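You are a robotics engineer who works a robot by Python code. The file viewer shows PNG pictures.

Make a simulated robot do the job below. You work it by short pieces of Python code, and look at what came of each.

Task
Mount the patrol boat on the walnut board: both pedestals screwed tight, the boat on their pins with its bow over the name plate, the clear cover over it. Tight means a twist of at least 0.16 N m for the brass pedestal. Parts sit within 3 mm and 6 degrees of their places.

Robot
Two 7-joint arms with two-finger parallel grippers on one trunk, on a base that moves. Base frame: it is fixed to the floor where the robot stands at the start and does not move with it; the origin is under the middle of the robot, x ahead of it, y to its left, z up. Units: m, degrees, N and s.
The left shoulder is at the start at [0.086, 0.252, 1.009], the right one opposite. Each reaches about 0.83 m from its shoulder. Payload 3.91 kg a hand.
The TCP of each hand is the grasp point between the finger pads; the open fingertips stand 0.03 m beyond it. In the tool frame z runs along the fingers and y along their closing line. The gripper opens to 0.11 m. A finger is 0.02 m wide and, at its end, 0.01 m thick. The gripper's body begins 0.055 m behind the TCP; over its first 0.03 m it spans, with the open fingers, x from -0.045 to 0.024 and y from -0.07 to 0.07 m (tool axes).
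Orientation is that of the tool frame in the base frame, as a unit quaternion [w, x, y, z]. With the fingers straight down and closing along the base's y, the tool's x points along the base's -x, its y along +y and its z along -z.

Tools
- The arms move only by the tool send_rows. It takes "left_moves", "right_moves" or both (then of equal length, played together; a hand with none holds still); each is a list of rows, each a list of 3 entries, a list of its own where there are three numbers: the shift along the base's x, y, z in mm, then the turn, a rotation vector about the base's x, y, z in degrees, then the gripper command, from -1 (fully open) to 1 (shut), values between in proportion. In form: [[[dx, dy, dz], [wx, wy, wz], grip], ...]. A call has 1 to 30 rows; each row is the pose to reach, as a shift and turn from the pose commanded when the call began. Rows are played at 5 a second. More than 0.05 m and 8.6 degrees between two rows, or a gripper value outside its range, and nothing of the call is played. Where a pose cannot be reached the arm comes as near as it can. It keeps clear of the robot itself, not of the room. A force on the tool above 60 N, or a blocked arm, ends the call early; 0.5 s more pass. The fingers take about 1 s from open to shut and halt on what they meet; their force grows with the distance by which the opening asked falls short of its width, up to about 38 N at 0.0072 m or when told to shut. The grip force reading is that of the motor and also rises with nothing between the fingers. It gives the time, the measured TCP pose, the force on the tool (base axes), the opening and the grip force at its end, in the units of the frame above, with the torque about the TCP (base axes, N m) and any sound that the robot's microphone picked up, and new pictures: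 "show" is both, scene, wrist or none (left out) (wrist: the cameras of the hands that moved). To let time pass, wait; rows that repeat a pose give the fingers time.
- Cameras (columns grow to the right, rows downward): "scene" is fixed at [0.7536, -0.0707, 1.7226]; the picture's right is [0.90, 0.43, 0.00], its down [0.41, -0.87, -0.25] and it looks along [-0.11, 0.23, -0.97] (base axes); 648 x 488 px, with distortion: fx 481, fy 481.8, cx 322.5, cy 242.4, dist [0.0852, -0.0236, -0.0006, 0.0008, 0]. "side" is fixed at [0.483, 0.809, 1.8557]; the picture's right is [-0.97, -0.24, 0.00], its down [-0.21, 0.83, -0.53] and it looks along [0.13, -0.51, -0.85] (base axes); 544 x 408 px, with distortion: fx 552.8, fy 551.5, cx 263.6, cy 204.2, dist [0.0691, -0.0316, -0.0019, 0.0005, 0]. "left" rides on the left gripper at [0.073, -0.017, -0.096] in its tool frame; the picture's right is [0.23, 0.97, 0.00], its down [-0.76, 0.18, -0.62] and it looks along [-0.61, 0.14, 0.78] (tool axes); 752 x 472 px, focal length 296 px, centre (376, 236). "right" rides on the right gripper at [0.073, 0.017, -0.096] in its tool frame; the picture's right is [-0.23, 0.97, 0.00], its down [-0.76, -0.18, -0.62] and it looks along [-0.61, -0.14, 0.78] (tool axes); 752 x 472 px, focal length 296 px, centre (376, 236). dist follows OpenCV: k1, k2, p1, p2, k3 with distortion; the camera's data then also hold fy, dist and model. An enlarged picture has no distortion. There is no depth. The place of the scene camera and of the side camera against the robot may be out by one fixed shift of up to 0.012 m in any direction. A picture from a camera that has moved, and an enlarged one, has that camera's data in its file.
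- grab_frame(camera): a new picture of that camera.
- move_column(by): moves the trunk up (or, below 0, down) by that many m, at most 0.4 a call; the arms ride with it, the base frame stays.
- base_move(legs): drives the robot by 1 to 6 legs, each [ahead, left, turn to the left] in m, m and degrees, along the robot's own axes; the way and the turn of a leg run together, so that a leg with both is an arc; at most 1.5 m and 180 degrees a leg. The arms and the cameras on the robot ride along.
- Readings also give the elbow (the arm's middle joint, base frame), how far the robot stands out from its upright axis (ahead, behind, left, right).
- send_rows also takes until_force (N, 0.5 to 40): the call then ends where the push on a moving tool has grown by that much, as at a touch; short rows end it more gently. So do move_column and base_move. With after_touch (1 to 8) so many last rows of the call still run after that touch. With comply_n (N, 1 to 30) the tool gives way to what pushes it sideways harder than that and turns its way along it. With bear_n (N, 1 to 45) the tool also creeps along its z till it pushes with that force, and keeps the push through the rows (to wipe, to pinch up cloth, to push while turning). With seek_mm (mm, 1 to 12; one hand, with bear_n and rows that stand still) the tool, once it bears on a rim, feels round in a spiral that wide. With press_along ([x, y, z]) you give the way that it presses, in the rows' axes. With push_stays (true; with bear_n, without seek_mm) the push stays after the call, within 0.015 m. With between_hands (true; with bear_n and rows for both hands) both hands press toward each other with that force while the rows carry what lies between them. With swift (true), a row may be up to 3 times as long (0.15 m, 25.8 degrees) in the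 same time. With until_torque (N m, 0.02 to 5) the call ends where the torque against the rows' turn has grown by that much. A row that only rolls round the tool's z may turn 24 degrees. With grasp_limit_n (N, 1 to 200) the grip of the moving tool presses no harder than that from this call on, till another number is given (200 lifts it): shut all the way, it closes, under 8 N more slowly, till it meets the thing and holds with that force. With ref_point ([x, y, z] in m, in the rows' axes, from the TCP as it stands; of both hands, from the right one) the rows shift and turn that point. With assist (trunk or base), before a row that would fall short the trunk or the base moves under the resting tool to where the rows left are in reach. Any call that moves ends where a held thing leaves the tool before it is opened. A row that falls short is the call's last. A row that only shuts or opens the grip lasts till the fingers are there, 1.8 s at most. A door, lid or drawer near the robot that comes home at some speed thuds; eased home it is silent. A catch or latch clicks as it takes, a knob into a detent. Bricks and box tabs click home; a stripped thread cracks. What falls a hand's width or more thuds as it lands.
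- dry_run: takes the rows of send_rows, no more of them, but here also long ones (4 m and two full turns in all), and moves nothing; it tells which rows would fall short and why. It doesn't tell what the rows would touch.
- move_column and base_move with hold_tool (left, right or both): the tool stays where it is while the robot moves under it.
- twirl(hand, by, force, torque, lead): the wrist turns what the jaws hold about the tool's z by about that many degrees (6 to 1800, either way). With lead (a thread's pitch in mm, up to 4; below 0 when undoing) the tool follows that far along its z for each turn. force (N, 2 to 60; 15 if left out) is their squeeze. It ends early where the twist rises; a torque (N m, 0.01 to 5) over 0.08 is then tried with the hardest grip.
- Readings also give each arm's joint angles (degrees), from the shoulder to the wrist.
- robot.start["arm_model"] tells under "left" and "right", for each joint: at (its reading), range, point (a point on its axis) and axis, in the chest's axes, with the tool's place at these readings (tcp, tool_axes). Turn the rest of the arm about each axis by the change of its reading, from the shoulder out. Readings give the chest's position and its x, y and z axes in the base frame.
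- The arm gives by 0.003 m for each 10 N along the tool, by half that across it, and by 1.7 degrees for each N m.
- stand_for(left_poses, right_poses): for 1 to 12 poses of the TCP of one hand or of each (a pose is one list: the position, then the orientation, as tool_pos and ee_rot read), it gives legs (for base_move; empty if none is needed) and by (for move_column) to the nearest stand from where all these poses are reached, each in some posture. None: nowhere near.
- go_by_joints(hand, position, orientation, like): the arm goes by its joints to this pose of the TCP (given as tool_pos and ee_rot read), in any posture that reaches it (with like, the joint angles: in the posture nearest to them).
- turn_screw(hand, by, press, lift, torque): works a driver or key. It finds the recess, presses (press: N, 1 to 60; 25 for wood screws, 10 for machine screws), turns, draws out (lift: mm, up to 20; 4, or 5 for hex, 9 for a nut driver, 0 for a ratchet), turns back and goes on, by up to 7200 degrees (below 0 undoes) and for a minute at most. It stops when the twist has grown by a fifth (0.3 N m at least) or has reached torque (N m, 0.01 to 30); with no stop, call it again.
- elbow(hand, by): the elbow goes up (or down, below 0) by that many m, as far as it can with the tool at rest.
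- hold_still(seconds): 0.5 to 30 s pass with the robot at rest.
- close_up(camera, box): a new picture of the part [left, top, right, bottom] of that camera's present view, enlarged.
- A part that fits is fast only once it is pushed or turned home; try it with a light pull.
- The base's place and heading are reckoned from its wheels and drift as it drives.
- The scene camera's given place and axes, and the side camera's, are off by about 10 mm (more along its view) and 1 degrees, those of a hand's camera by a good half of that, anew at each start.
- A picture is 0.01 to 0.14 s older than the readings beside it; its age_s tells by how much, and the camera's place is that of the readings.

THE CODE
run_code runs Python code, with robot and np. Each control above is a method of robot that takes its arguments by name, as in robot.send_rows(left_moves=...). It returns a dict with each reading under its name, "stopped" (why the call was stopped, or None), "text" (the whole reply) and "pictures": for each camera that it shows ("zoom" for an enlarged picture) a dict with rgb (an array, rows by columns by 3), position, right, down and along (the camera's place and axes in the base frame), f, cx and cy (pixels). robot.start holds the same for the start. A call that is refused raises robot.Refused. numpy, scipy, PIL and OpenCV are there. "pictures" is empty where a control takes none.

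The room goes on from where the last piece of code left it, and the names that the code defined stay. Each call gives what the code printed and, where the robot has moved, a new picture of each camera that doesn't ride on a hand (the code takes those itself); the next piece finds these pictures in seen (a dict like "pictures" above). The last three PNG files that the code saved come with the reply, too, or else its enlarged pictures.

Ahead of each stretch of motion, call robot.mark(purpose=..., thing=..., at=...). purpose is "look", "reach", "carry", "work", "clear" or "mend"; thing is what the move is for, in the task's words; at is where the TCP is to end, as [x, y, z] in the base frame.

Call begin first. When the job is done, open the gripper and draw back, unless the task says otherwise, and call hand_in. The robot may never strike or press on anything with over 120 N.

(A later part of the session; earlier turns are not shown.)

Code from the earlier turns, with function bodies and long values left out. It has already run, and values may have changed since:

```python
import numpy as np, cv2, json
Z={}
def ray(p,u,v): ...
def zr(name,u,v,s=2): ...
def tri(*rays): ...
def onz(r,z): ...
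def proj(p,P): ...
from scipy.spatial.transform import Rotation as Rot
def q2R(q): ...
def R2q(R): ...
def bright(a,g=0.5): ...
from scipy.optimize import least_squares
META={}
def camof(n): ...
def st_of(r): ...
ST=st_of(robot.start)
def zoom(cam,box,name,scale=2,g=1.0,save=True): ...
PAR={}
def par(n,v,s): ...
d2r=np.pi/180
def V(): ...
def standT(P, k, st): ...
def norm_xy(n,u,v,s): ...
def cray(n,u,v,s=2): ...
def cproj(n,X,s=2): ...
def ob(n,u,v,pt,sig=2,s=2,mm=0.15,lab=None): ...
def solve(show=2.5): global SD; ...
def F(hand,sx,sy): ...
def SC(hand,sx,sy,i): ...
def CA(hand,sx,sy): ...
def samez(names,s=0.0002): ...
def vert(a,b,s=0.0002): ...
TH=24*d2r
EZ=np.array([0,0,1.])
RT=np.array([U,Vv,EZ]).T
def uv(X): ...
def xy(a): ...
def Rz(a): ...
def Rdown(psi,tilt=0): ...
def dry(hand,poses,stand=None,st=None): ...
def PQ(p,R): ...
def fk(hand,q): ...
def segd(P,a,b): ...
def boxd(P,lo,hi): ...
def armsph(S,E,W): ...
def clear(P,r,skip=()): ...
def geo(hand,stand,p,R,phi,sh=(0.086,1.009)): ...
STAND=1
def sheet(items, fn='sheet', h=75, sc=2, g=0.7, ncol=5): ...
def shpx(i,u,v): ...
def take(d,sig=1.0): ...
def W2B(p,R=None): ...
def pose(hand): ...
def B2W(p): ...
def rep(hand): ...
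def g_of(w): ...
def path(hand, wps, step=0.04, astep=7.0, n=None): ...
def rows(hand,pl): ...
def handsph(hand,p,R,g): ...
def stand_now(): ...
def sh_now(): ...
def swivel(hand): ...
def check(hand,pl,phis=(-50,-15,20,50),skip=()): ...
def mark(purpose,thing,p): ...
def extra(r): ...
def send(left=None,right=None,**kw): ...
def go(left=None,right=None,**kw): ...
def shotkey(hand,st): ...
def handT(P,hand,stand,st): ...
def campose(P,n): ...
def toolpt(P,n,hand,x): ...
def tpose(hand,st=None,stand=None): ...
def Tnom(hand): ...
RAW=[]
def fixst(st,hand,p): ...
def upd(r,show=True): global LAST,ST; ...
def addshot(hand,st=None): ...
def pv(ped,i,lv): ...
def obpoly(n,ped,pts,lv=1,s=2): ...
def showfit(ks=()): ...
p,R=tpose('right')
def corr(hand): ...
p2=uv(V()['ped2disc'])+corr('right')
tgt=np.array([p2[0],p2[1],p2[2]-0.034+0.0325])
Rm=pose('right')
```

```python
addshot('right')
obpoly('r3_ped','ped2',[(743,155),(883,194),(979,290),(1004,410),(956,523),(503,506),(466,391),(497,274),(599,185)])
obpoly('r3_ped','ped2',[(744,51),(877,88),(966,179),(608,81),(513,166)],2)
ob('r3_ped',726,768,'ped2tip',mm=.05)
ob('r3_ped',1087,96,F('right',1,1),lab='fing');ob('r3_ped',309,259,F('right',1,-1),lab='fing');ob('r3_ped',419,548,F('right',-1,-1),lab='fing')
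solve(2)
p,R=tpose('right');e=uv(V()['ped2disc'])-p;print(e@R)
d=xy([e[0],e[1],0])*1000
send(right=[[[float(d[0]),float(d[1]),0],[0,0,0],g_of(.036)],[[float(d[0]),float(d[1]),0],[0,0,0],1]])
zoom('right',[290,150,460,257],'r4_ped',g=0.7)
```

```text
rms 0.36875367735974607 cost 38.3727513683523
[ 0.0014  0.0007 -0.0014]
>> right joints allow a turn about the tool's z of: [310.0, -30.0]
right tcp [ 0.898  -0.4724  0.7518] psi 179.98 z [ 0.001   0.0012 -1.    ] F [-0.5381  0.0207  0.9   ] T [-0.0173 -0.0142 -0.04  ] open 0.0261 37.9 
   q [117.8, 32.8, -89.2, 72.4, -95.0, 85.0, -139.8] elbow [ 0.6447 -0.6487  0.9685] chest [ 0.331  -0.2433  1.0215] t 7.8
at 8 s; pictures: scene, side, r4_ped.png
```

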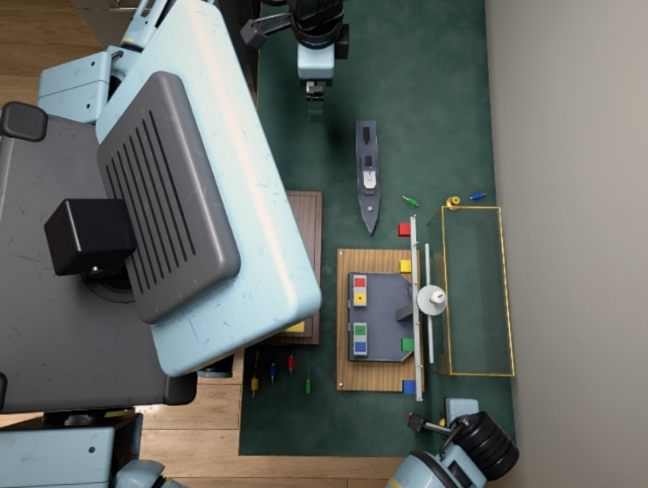

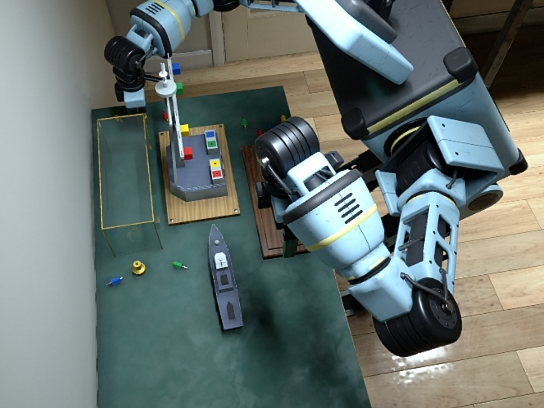

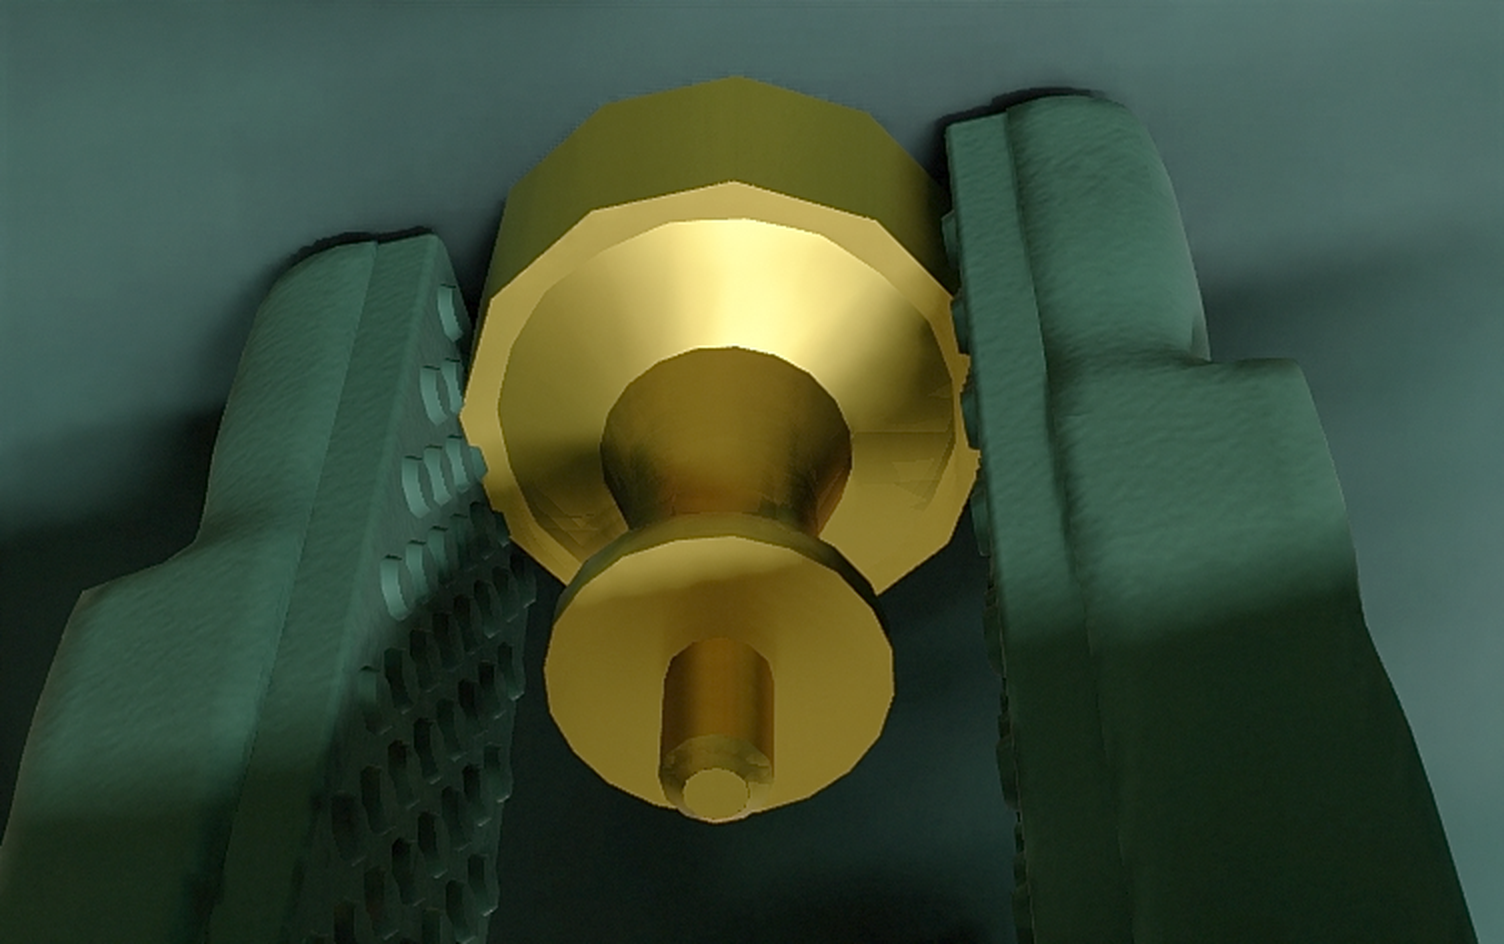

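```python
def fitped(n,hand,top,bot=(),tip=None,s=2,x0=None):
    # pedestal pose in the tool frame (origin: centre of its top disc)
    g=V()['pedg'];Rc,tc=campose(V(),n);m=META[n];p,R=tpose(hand,m['st'],m['stand']);p=xy(p);R=RT@R
    def pr(x,L):
        Q=Rot.from_rotvec([x[3],x[4],0]).as_matrix()@Rz(x[5]/d2r);X=p+(x[:3]+L@Q.T)@R.T;q=(X-tc)@Rc;return q[:,:2]/q[:,2:]
    ring=lambda z:np.array([[g[0]*np.cos(i*np.pi/6),g[0]*np.sin(i*np.pi/6),z] for i in range(12)])
    ob_=[(norm_xy(n,*a,s),ring(-g[1])) for a in top]+[(norm_xy(n,*a,s),ring(-g[2])) for a in bot]+([(norm_xy(n,*tip,s),np.array([[0,0,-.008]]))] if tip else [])
    def f(x):
        o=[]
        for a,L in ob_:
            d=pr(x,L)-a;o.append(d[np.argmin((d**2).sum(1))]*Z[n]['f'])
        return np.concatenate(o)
    r=min((least_squares(f,np.r_[x0 if x0 is not None else [0,0,0],0,0,a*d2r],x_scale=[.001]*3+[.05]*3) for a in(5,15,25)),key=lambda r:r.cost)
    x=r.x;ax=Rot.from_rotvec([x[3],x[4],0]).apply([0,0,1]);print('disc',x[:3],'axis',ax,'ang',x[5]/d2r%30,'foot',x[:3]-ax*g[2],'rms px',np.sqrt(2*r.cost/len(r.fun)));return x[:3]-ax*g[2]
foot=fitped('r4_ped','right',[(734,181),(875,220),(491,299),(592,211)],[(737,75),(869,113),(602,106),(508,190)],(716,794))
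sB=uv(V()['studB']);sA=uv(V()['studA']);print(sA,sB)
pl=path('right',[((0.897,-0.478,0.785),None,None),((0.86,-0.525,0.81),Rdown(195),None),((0.76,-0.53,0.825),Rdown(225),None),((0.65,-0.43,0.835),Rdown(270),None),((0.598,-0.28,0.83),Rdown(317),None),((sB[0],sB[1]-0.005,0.815),Rdown(330),None)],astep=7.5)
check('right',pl,phis=(-25,0,25))
```

```text
disc [ 0.0001 -0.     -0.0015] axis [ 0.0038 -0.0003  1.    ] ang 14.957422263185265 foot [ 0.0002 -0.0001  0.0323] rms px 0.33781074618827295
[ 0.5921 -0.108   0.7504] [ 0.5911 -0.2281  0.7504]
[ 0.8978 -0.4738  0.7673] (0.018, 'table') [(0.043, 'yard'), (0.043, 'yard'), (0.038, 'yard')]
[ 0.8964 -0.4799  0.7879] (0.038, 'cover') [(0.045, 'yard'), (0.048, 'yard'), (0.045, 'yard')]
[ 0.88   -0.5077  0.8027] (0.054, 'table') [(0.063, 'yard'), (0.063, 'yard'), (0.063, 'yard')]
[ 0.8572 -0.5253  0.8108] (0.062, 'table') [(0.066, 'yard'), (0.066, 'yard'), (0.066, 'yard')]
[ 0.8334 -0.5275  0.8159] (0.067, 'table') [(0.059, 'yard'), (0.059, 'yard'), (0.059, 'yard')]
[ 0.8071 -0.529   0.8198] (0.071, 'table') [(0.057, 'yard'), (0.057, 'yard'), (0.057, 'yard')]
[ 0.7809 -0.5298  0.8228] (0.072, 'yard') [(0.059, 'yard'), (0.059, 'yard'), (0.059, 'yard')]
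[ 0.7578 -0.5299  0.8252] (0.076, 'table') [(0.064, 'yard'), (0.064, 'yard'), (0.064, 'yard')]
[ 0.7366 -0.5244  0.8276] (0.079, 'table') [(0.068, 'yard'), (0.068, 'yard'), (0.068, 'yard')]
[ 0.7158 -0.5114  0.8299] (0.079, 'boxes') [(0.069, 'yard'), (0.069, 'yard'), (0.069, 'yard')]
[ 0.696  -0.4931  0.8319] (0.076, 'boxes') [(0.07, 'boxes'), (0.07, 'boxes'), (0.07, 'boxes')]
[ 0.6779 -0.4717  0.8336] (0.078, 'boxes') [(0.069, 'boxes'), (0.069, 'boxes'), (0.069, 'boxes')]
[ 0.6622 -0.4496  0.8346] (0.071, 'boxes') [(0.072, 'boxes'), (0.072, 'boxes'), (0.072, 'boxes')]
[ 0.6493 -0.4288  0.835 ] (0.07, 'boxes') [(0.077, 'boxes'), (0.077, 'boxes'), (0.077, 'boxes')]
[ 0.6385 -0.4082  0.8349] (0.069, 'bridge') [(0.085, 'boxes'), (0.085, 'boxes'), (0.085, 'boxes')]
[ 0.6286 -0.3859  0.8345] (0.067, 'bridge') [(0.094, 'boxes'), (0.094, 'boxes'), (0.094, 'boxes')]
[ 0.6198 -0.3621  0.8339] (0.072, 'bridge') [(0.092, 'boxes'), (0.096, 'boxes'), (0.102, 'boxes')]
[ 0.6119 -0.3374  0.8331] (0.08, 'bridge') [(0.089, 'boxes'), (0.091, 'boxes'), (0.107, 'boxes')]
[ 0.6051 -0.3121  0.8319] (0.083, 'table') [(0.089, 'boxes'), (0.09, 'boxes'), (0.106, 'boxes')]
[ 0.5993 -0.2865  0.8304] (0.081, 'table') [(0.086, 'boxes'), (0.084, 'boxes'), (0.107, 'boxes')]
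[ 0.5946 -0.2604  0.8256] (0.077, 'table') [(0.087, 'boxes'), (0.083, 'boxes'), (0.106, 'boxes')]
[ 0.5922 -0.2423  0.8186] (0.07, 'table') [(0.088, 'boxes'), (0.08, 'boxes'), (0.103, 'boxes')]
[ 0.5911 -0.2331  0.815 ] (0.066, 'table') [(0.088, 'boxes'), (0.079, 'boxes'), (0.102, 'boxes')]
right hand would fall short: row 9, 10, 11, 12, 13, 14, 15, 16, 17, 18, 19, 20, 21, 22, 23 (row 9: joint 7 at its end (1 is at the shoulder); short by 0.015 m and 5.0 degrees; another posture of the arm reaches the last pose; with assist the robot looks for a place from which the rows are in reach)
at 8 s; pictures: scene, side
```

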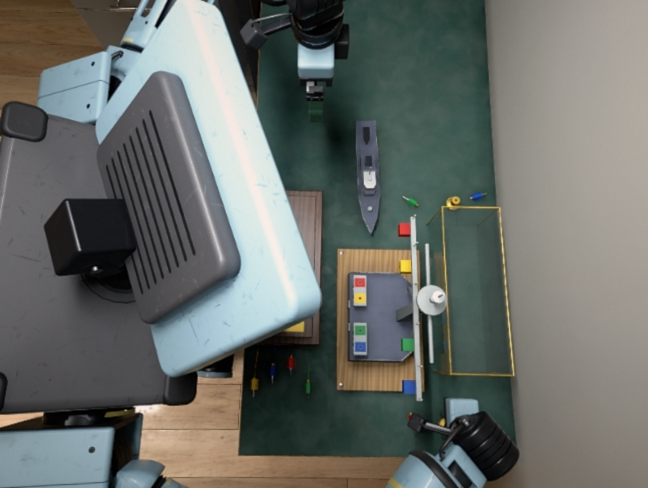

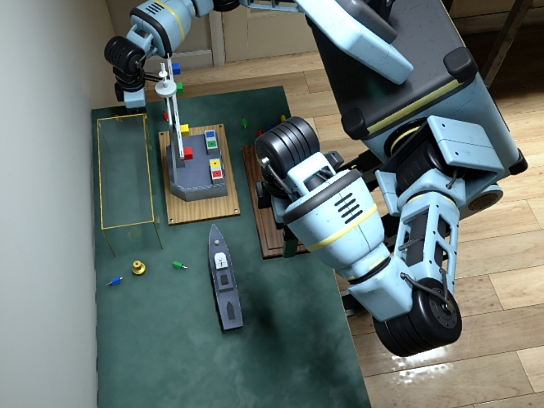

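```python
pl=path('right',[((0.897,-0.478,0.785),None,None),((0.86,-0.525,0.81),Rdown(183),None),((0.76,-0.53,0.825),Rdown(192),None),((0.65,-0.43,0.835),Rdown(208),None),((0.598,-0.28,0.83),Rdown(226),None),((sB[0],sB[1]-0.005,0.818),Rdown(230),None)])
print(len(pl),min(clear(*handsph('right',*a)) for a in pl[2:]))
dr=robot.dry_run(right_moves=rows('right',pl))['text'];print(dr)
if dr.startswith('every'):
    mark('carry','brass pedestal',(sB[0],sB[1],0.78))
    go(right=pl);print(swivel('right'))
    zoom('right',None,'r5',g=0.7);zoom('right',[280,120,470,260],'r5_ped',g=0.7)
    sheet([('right',k) for k in('studB','studA','pl1','pl2','sc1','k_r')],h=120,ncol=3)
```

```text
16 (0.056, 'table')
every row is in reach
>> right joints allow a turn about the tool's z of: [310.0, -30.0]
>> stopped in row 4 (right hand): the held thing left the tool; the commanded pose is now the measured one
STOPPED stopped in row 4 (right hand): the held thing left the tool; the commanded pose is now the measured one
right tcp [ 0.846  -0.5246  0.8119] psi 183.95 z [ 0.0034 -0.0005 -1.    ] F [-0.4067 -0.9135 -0.2   ] T [-0.0051  0.0132  0.03  ] open 0.0 23.9 
   q [122.1, 46.8, -86.4, 89.8, -92.3, 91.1, -140.6] elbow [ 0.6005 -0.7147  0.9958] chest [ 0.3312 -0.2432  1.0214] t 9.1
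(np.float64(-2.750906653799265), (0.06, 'yard'))
out right studB
out right studA
out right pl1
out right pl2
out right sc1
out right k_r
Traceback (most recent call last):
  File "code26", line 9, in <module>
    sheet([('right',k) for k in('studB','studA','pl1','pl2','sc1','k_r')],h=120,ncol=3)
    ~~~~~^^^^^^^^^^^^^^^^^^^^^^^^^^^^^^^^^^^^^^^^^^^^^^^^^^^^^^^^^^^^^^^^^^^^^^^^^^^^^^
  File "code17", line 24, in sheet
    out.save(fn+'.png')
    ~~~~~~~~^^^^^^^^^^^
ValueError: cannot write empty image
at 9 s; pictures: scene, side, r5.png, r5_ped.png
```

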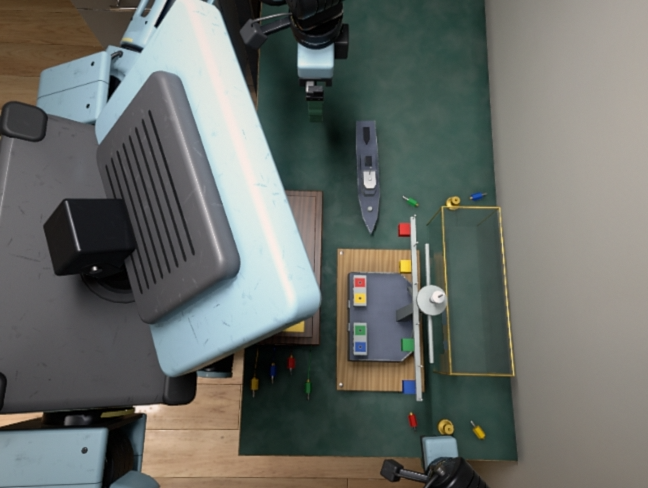

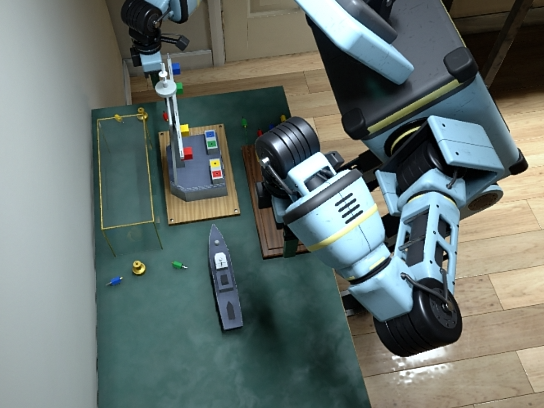

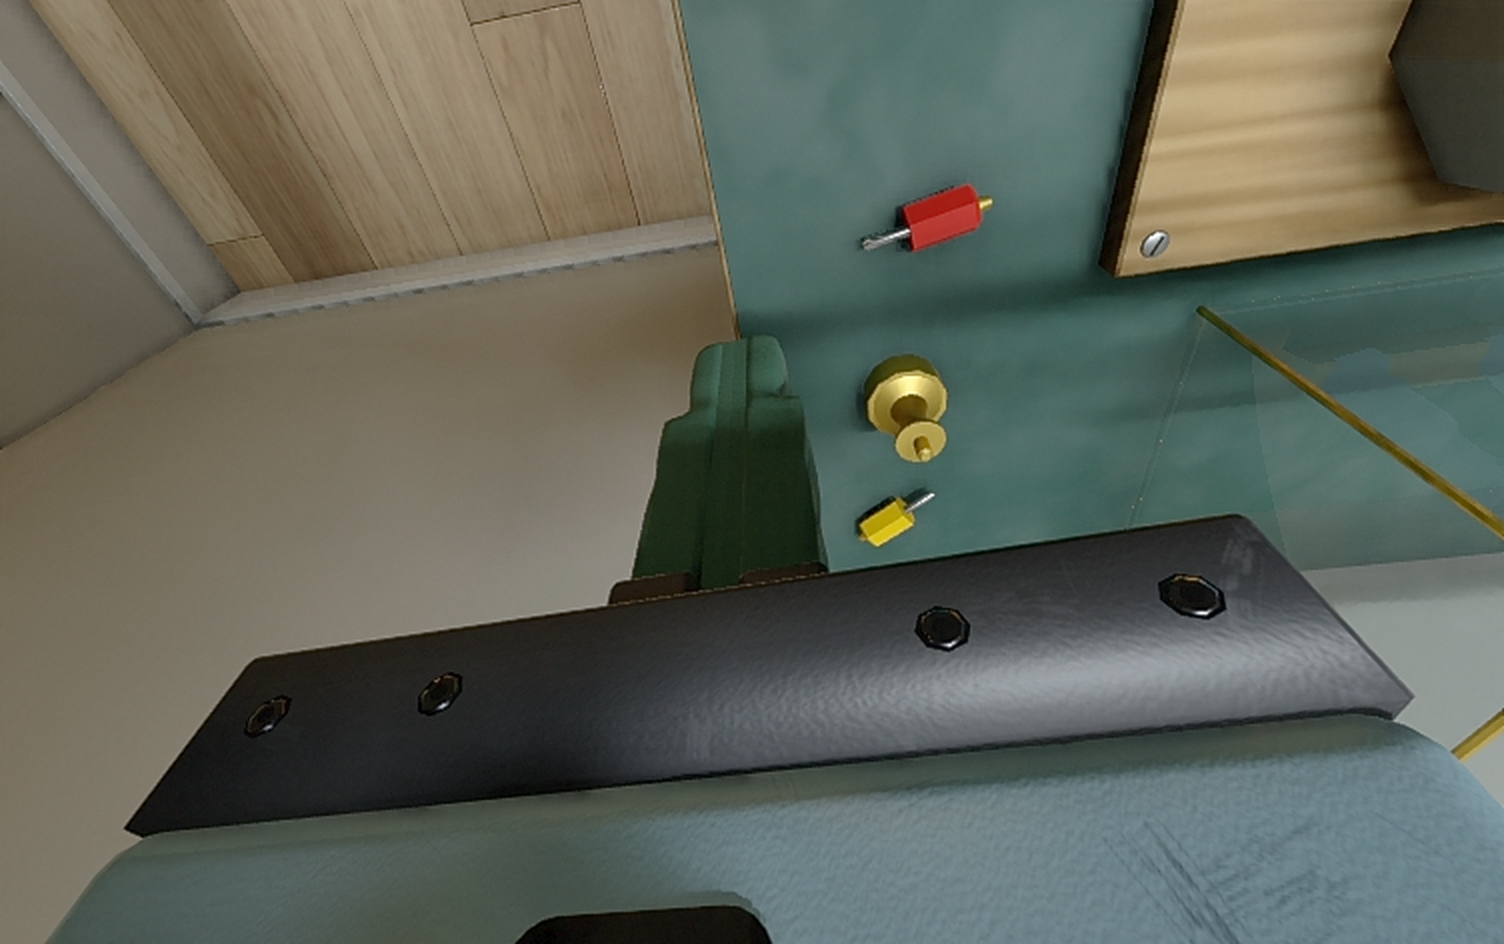

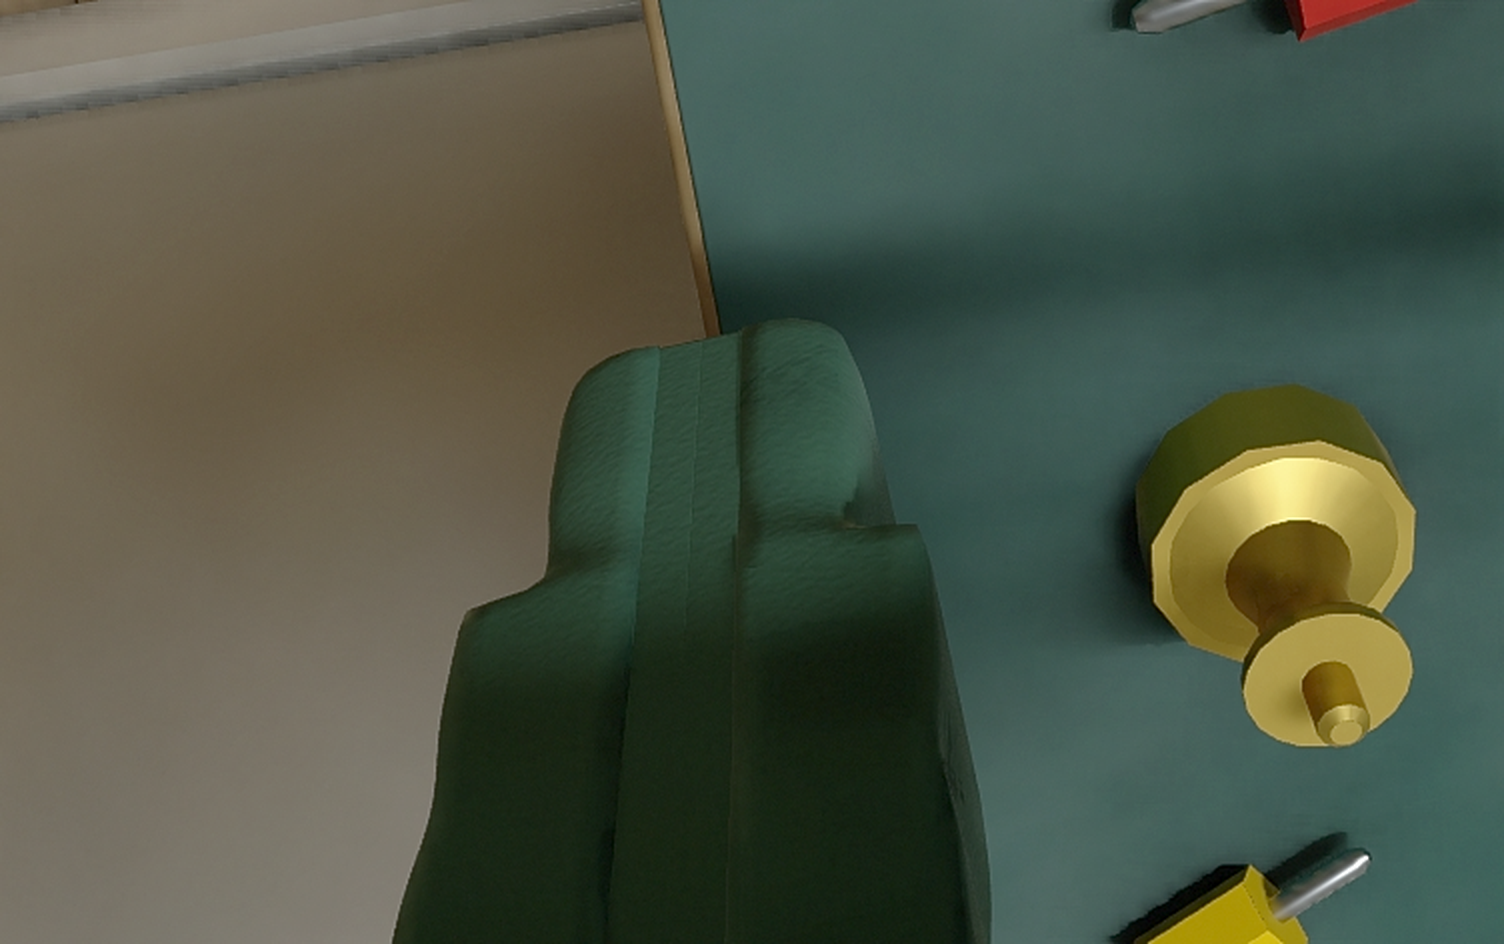

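```python
print([r[2] for r in pl]);print(LAST['text'])
zoom('scene',[410,400,490,460],'s_ped2b')
addshot('right')
ob('r5',1155,243,'sc4');ob('r5',1200,310,'c4b')
ob('r5_ped',1346,731,'ped3tip');ob('r5_ped',1328,680,'ped3disc')
print(uv(onz(cray('r5_ped',1346,731),V()['ped2tip'][2])),uv(onz(cray('r5_ped',1328,680),V()['ped2disc'][2])))
zoom('side',[120,50,210,130],'d_r5',g=0.6)
```

```text
[1.0, 1.0, 1.0, 1.0, 1.0, 1.0, 1.0, 1.0, 1.0, 1.0, 1.0, 1.0, 1.0, 1.0, 1.0, 1.0]
time: 9.1
left_tool_pos: [0.5621, 0.3244, 1.0413]
left_ee_rot: [0.0, -0.213, 0.977, -0.001]
left_ft_force: [-0.2, 1.3, 0.7]
left_torque: [0.01, -0.01, 0.0]
left_opening: 0.11
left_gripper_force: 0.0
left_joint angles: [150.4, 64.9, -76.1, 119.5, 119.6, -115.1, 62.7]
left_elbow: [0.3304, 0.4692, 1.0868]
right_tool_pos: [0.9923, -0.1363, 0.812]
right_ee_rot: [0.002, -0.242, 0.97, 0.001]
right_ft_force: [0.0, -1.0, -0.2]
right_torque: [-0.01, 0.01, 0.03]
right_opening: 0.0
right_gripper_force: 23.9
right_joint angles: [122.1, 46.8, -86.4, 89.8, -92.3, 91.1, -140.6]
right_elbow: [0.8444, -0.4095, 0.9958]
right joints allow a turn about the tool's z of: [310.0, -30.0]
trunk travel left (down, up): [-0.268, 0.246]
robot x, y, heading: [0.3416, -0.1186, 24.3]
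stands out: [0.633, 0.319, 0.612, 0.544]
chest position: [0.4064, -0.0885, 1.0214]
chest axes: [[0.7425, 0.3398, -0.5773], [-0.4163, 0.9092, -0.0001], [0.5248, 0.2404, 0.8165]]
stopped in row 4 (right hand): the held thing left the tool; the commanded pose is now the measured one
[ 0.8953 -0.4756  0.761 ] [ 0.8954 -0.4755  0.753 ]
at 9 s; pictures: s_ped2b.png, d_r5.png
```

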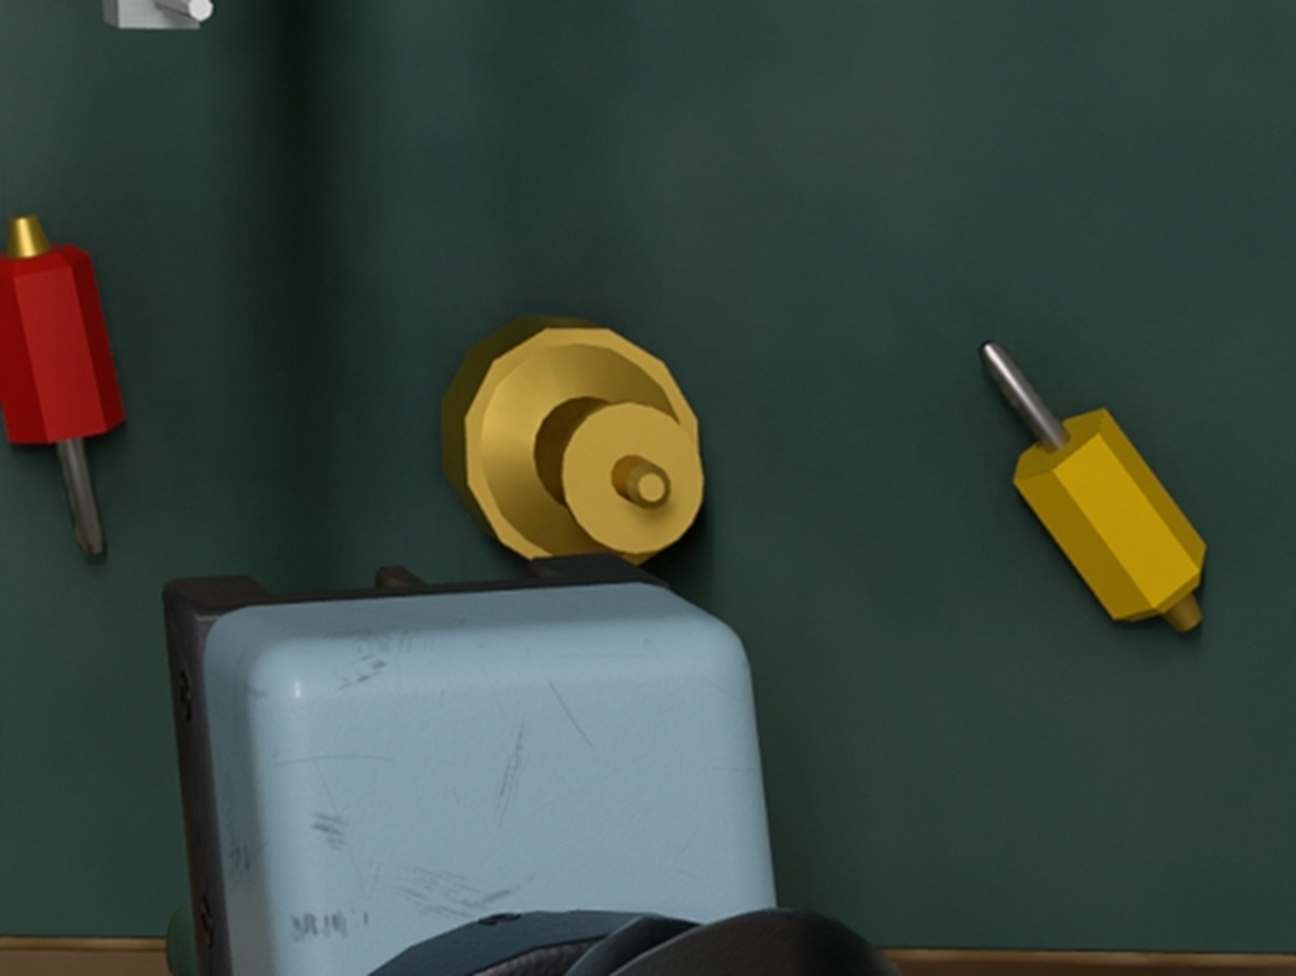

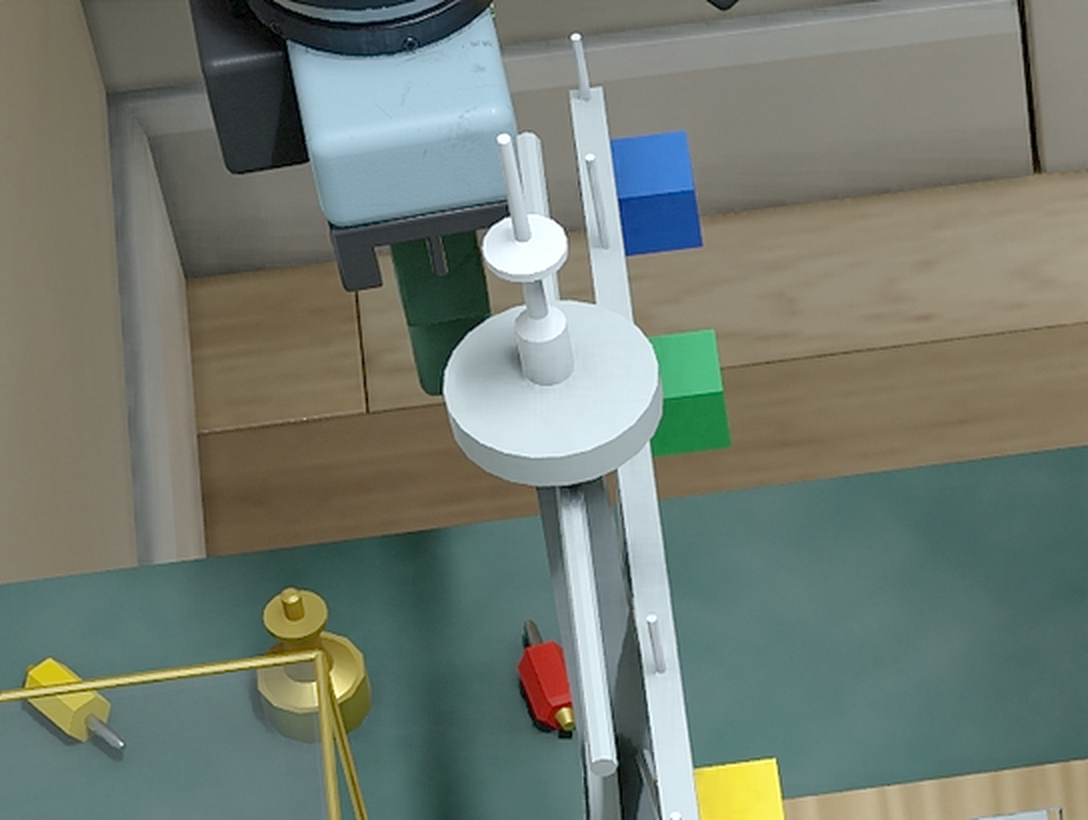

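```python
ob('s_ped2b',650,488,'ped3tip');ob('s_ped2b',633,478,'ped3disc');ob('d_r5',295,613,'ped3disc')
samez(['ped2disc','ped3disc'],5e-5);samez(['ped2tip','ped3tip'],5e-5);vert('ped3tip','ped3disc',5e-5)
solve(2);par('ped3a',V()['ped2a'],.1)
obpoly('r5_ped','ped3',[(1318,440),(1384,463),(1416,511),(1411,571),(1190,642),(1154,600),(1152,542),(1185,487),(1247,449)])
ob('r5_ped',702,339,lambda P,n:toolpt(P,n,'right',[P['fing'][0],0,P['fing'][2]]),lab='fing')
solve(2);a3=((V()['ped3a']-TH)/d2r)[0];print(a3,uv(V()['ped3disc']),corr('right'))
p3=uv(V()['ped3disc'])+corr('right');tgt=np.array([p3[0],p3[1],p3[2]-0.034+0.0312])
Rg=Rdown(180+a3-15)
pl=path('right',[((0.875,-0.495,0.806),None,g_of(.03)),((p3[0],p3[1],0.79),Rg,g_of(.044)),((p3[0],p3[1],0.77),None,None),(tgt,None,None)],step=.018)
for a in pl:print(a[0],a[2])
mark('mend','brass pedestal',tgt)
go(right=pl);print(tgt)
zoom('right',[290,150,460,257],'r6_ped',g=0.7)
```

```text
rms 0.3691046143460957 cost 39.740869896907284
rms 0.38070697403240655 cost 43.04053035901522
14.512357675519594 [ 0.8956 -0.4752  0.753 ] [ 0.0001 -0.0002 -0.0003]
[ 0.85   -0.5205  0.8117] 0.9145691063015694
[ 0.8577 -0.5124  0.8107] 0.7554025200629678
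[ 0.8689 -0.501   0.8079] 0.5495385018582676
[ 0.8806 -0.4897  0.8038] 0.37952698665452056
[ 0.893  -0.4779  0.7957] 0.22979392715520386
[ 0.8957 -0.4755  0.7835] 0.20000000000000007
[ 0.8957 -0.4755  0.7662] 0.20000000000000007
[ 0.8957 -0.4755  0.7553] 0.20000000000000007
[ 0.8957 -0.4755  0.7498] 0.20000000000000007
>> right joints allow a turn about the tool's z of: [310.0, -30.0]
right tcp [ 0.8939 -0.4756  0.7498] psi 179.71 z [-0.0022  0.0018 -1.    ] F [-0.3861 -0.3754 -0.4   ] T [0.0122 0.0274 0.01  ] open 0.0423 0.0 
   q [116.8, 33.7, -87.9, 73.4, -95.9, 85.5, -139.4] elbow [ 0.6452 -0.652   0.9673] chest [ 0.331  -0.2433  1.0215] t 11.3
[ 0.8957 -0.4755  0.7498]
at 11 s; pictures: scene, side, r6_ped.png
```

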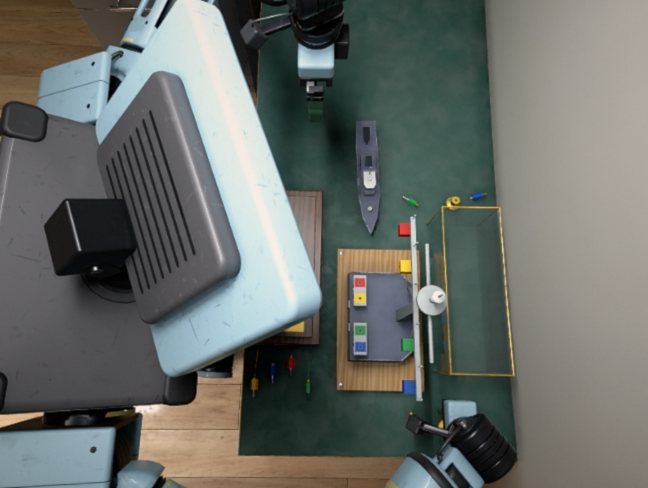

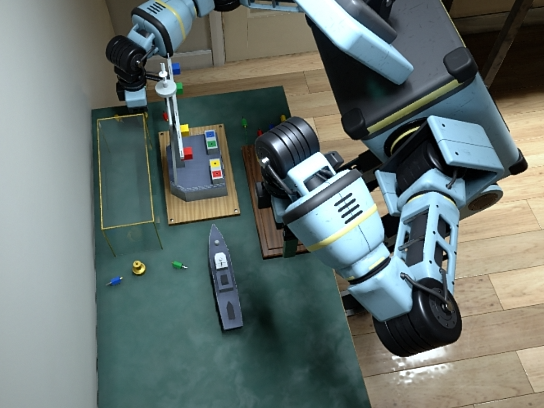

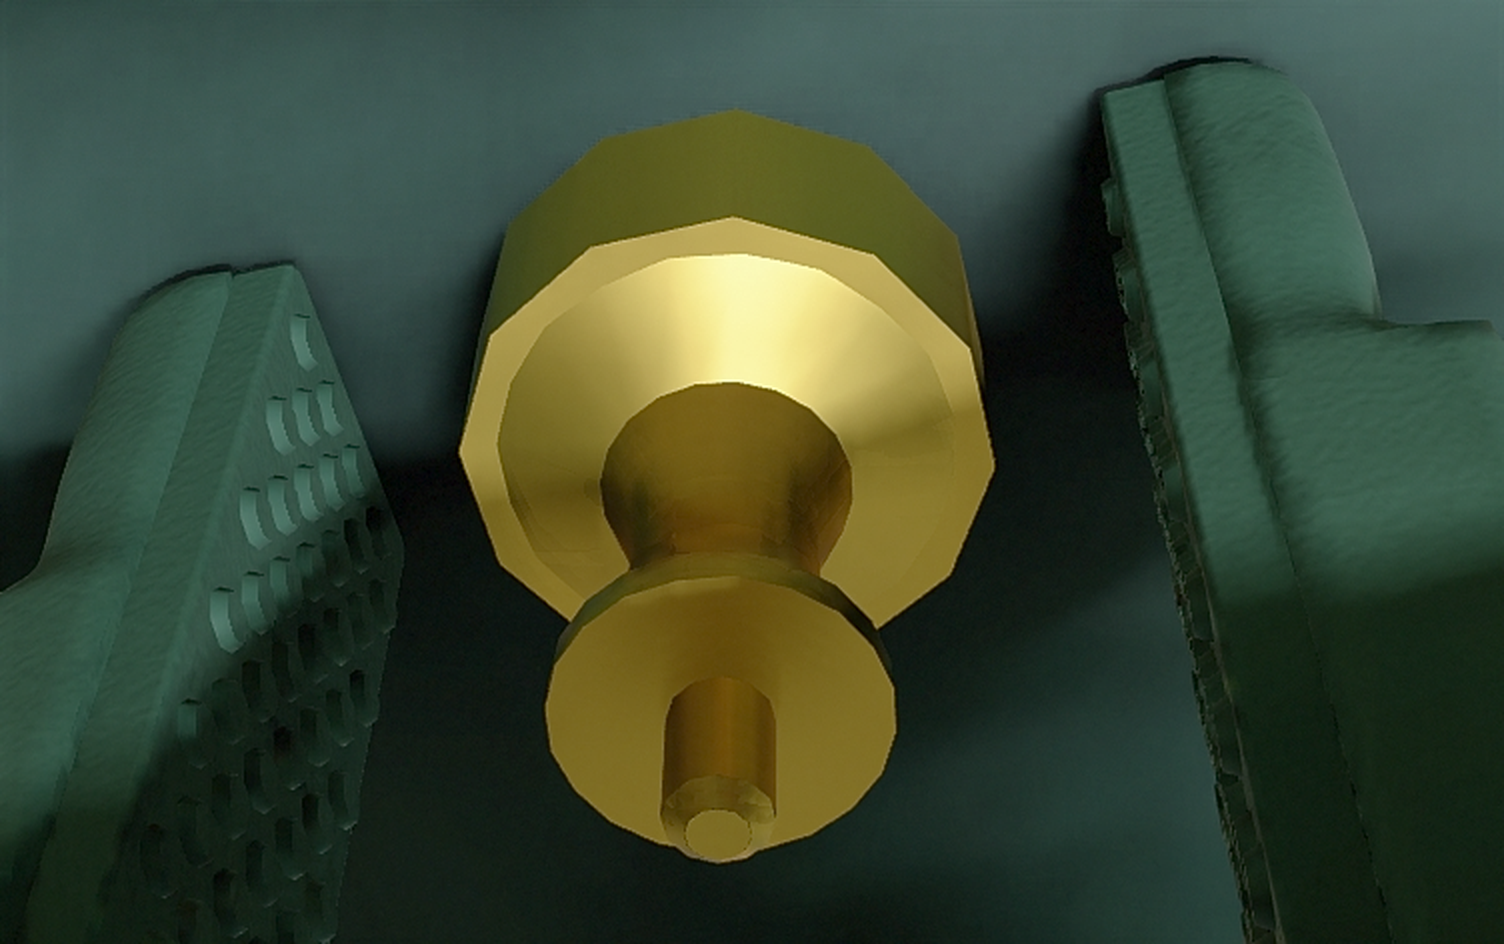

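```python
foot=fitped('r6_ped','right',[(735,216),(873,254),(970,348),(995,465),(950,577),(498,566),(459,453),(488,337),(589,248)],[(737,109),(867,145),(601,140),(506,226)],(718,833))
p,R=pose('right');e=R@[foot[0],foot[1],0];d=[float(a) for a in xy([e[0],e[1],0])*1000]
send(right=[[d,[0,0,0],g_of(.036)],[d,[0,0,0],1]],grasp_limit_n=20)
zoom('right',[290,150,460,257],'r7_ped',g=0.7)
send(right=[[[0,0,z],[0,0,0],1] for z in(1,3,6,8)])
zoom('right',[290,150,460,257],'r8_ped',g=0.7)
```

```text
disc [-0.0008 -0.0002 -0.0031] axis [-0.0034 -0.0044  1.    ] ang 14.562047354581855 foot [-0.0009 -0.0003  0.0307] rms px 0.4806927321803116
>> right joints allow a turn about the tool's z of: [310.0, -30.0]
right tcp [ 0.8958 -0.4762  0.7504] psi 179.68 z [ 0.0004  0.0006 -1.    ] F [-0.5988  0.3761 -0.2   ] T [0.0173 0.0142 0.    ] open 0.0264 18.5 
   q [116.8, 33.5, -87.9, 72.8, -95.9, 85.5, -139.7] elbow [ 0.6402 -0.6464  0.9646] chest [ 0.331  -0.2434  1.0215] t 12.4
>> right joints allow a turn about the tool's z of: [310.0, -30.0]
right tcp [ 0.8958 -0.4761  0.7577] psi 179.79 z [-0.0005  0.0027 -1.    ] F [-0.01    0.2234 -0.1   ] T [ 0.001  -0.0223  0.04  ] open 0.0264 18.4 
   q [117.5, 33.6, -87.6, 73.1, -95.6, 86.3, -139.7] elbow [ 0.6426 -0.6516  0.969 ] chest [ 0.331  -0.2434  1.0215] t 13.6
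at 14 s; pictures: scene, side, r7_ped.png, r8_ped.png
```

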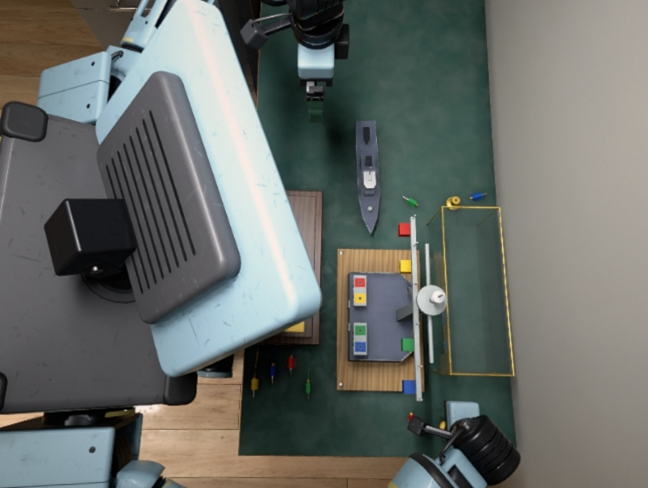

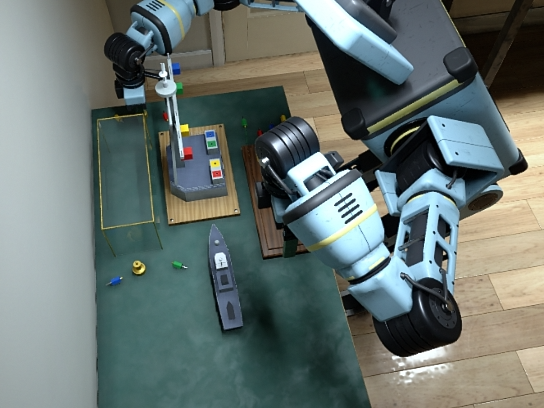

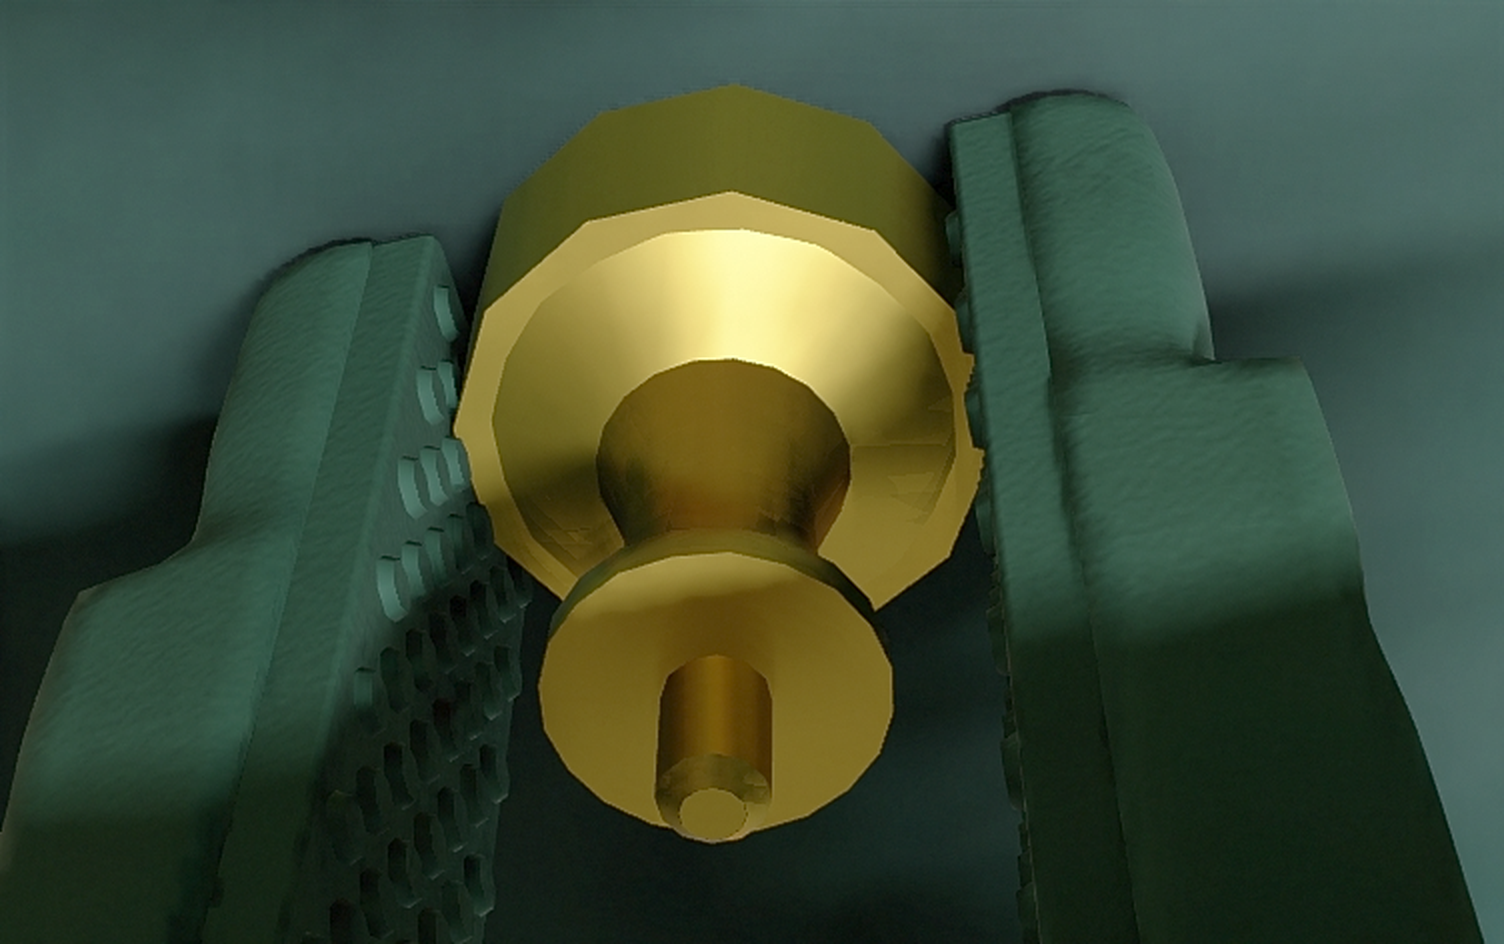

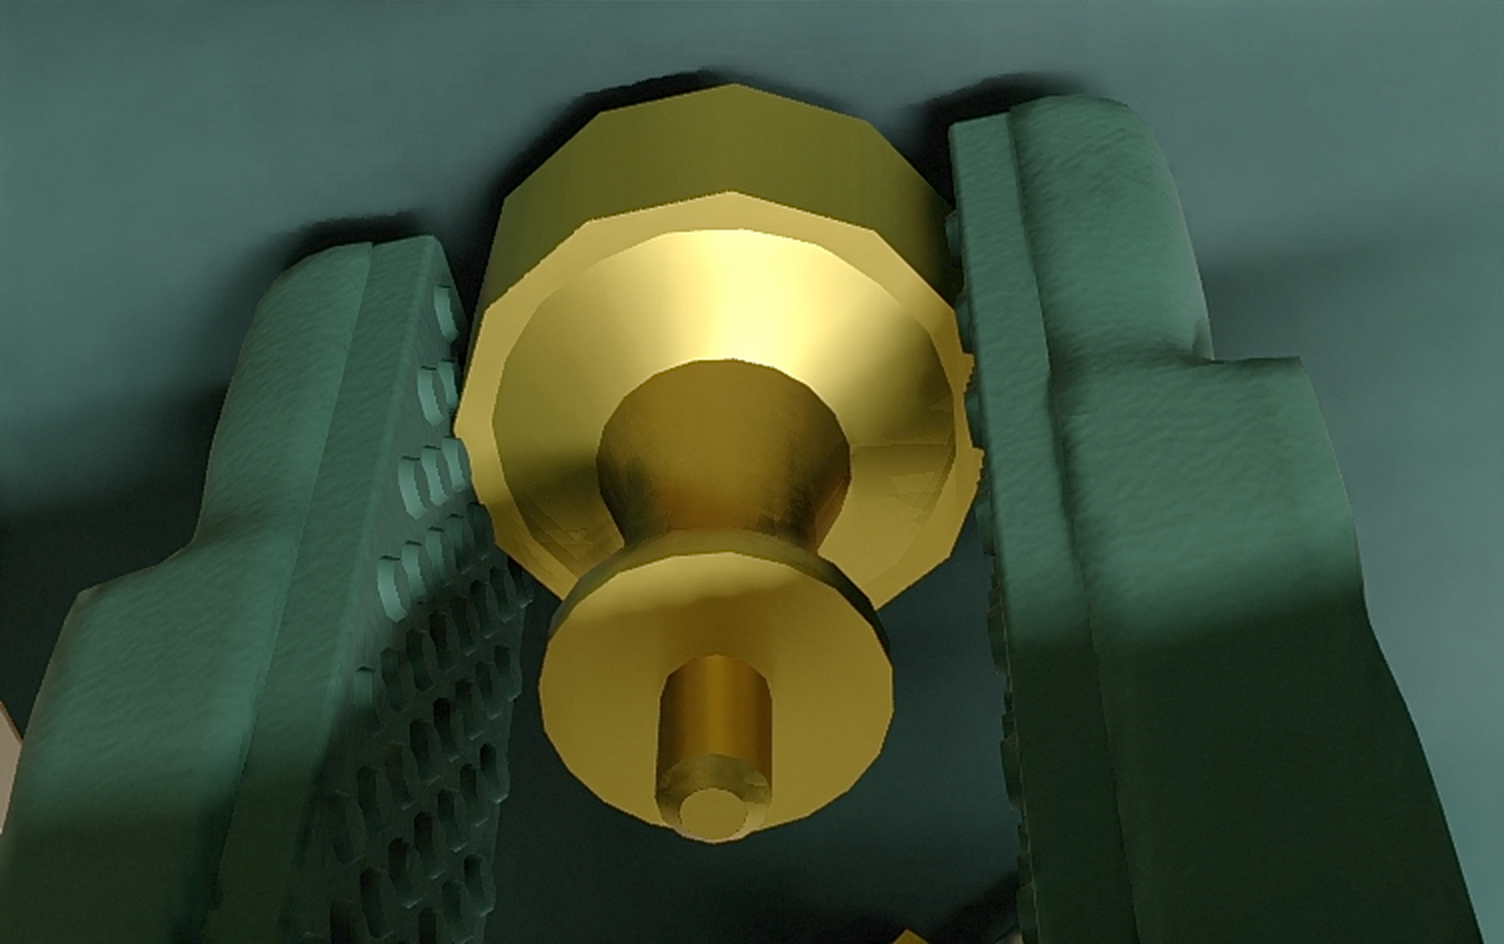

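```python
footR=fitped('r8_ped','right',[(732,191),(874,230),(485,311),(587,221),(948,556)],[(735,84),(868,121),(600,114),(505,198)],(713,814))
pl=path('right',[((0.885,-0.487,0.77),Rdown(180,-2),None),((0.83,-0.497,0.775),Rdown(184,-5),None),((0.75,-0.494,0.777),Rdown(192,-5),None),((0.655,-0.43,0.787),Rdown(207,-1),None),((0.60,-0.29,0.81),Rdown(225),None),((sB[0],sB[1]-0.005,0.815),Rdown(230),None)],step=.032)
print(len(pl),min(clear(*handsph('right',*a),skip=('table',)) for a in pl),min(geo('right',stand_now(),a[0],a[1],0,sh_now())[1] for a in pl))
dr=robot.dry_run(right_moves=rows('right',pl))['text'];print(dr)
if dr.startswith('every'):
    mark('carry','brass pedestal',(sB[0],sB[1],0.78))
    r=go(right=pl);print(swivel('right'))
    zoom('right',None,'r9',g=0.7);zoom('right',[280,120,470,260],'r9_ped',g=0.7)
    if not r['stopped']: sheet([('right',k) for k in('studB','studA','pl1','pl2','sc1','k_r')],h=120,ncol=3)
```

```text
disc [ 0.0004 -0.0001 -0.0032] axis [0.0046 0.0013 1.    ] ang 14.913082496503124 foot [ 0.0006 -0.      0.0306] rms px 0.21193121069704482
18 (0.038, 'cover') (0.039, 'yard')
every row is in reach
>> right joints allow a turn about the tool's z of: [290.0, -50.0]
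right tcp [ 0.5928 -0.2328  0.8171] psi 229.41 z [-0.0005  0.0021 -1.    ] F [ 0.0713  0.4061 -0.6   ] T [-0.0041 -0.0091  0.02  ] open 0.0264 18.0 
   q [121.2, 11.5, -87.0, 123.6, -92.1, 93.9, -117.1] elbow [ 0.6796 -0.528   0.987 ] chest [ 0.3317 -0.2416  1.0208] t 17.6
(np.float64(-4.549971799432181), (0.078, 'boxes'))
at 18 s; pictures: scene, side, r9.png, r9_ped.png, sheet.png
```

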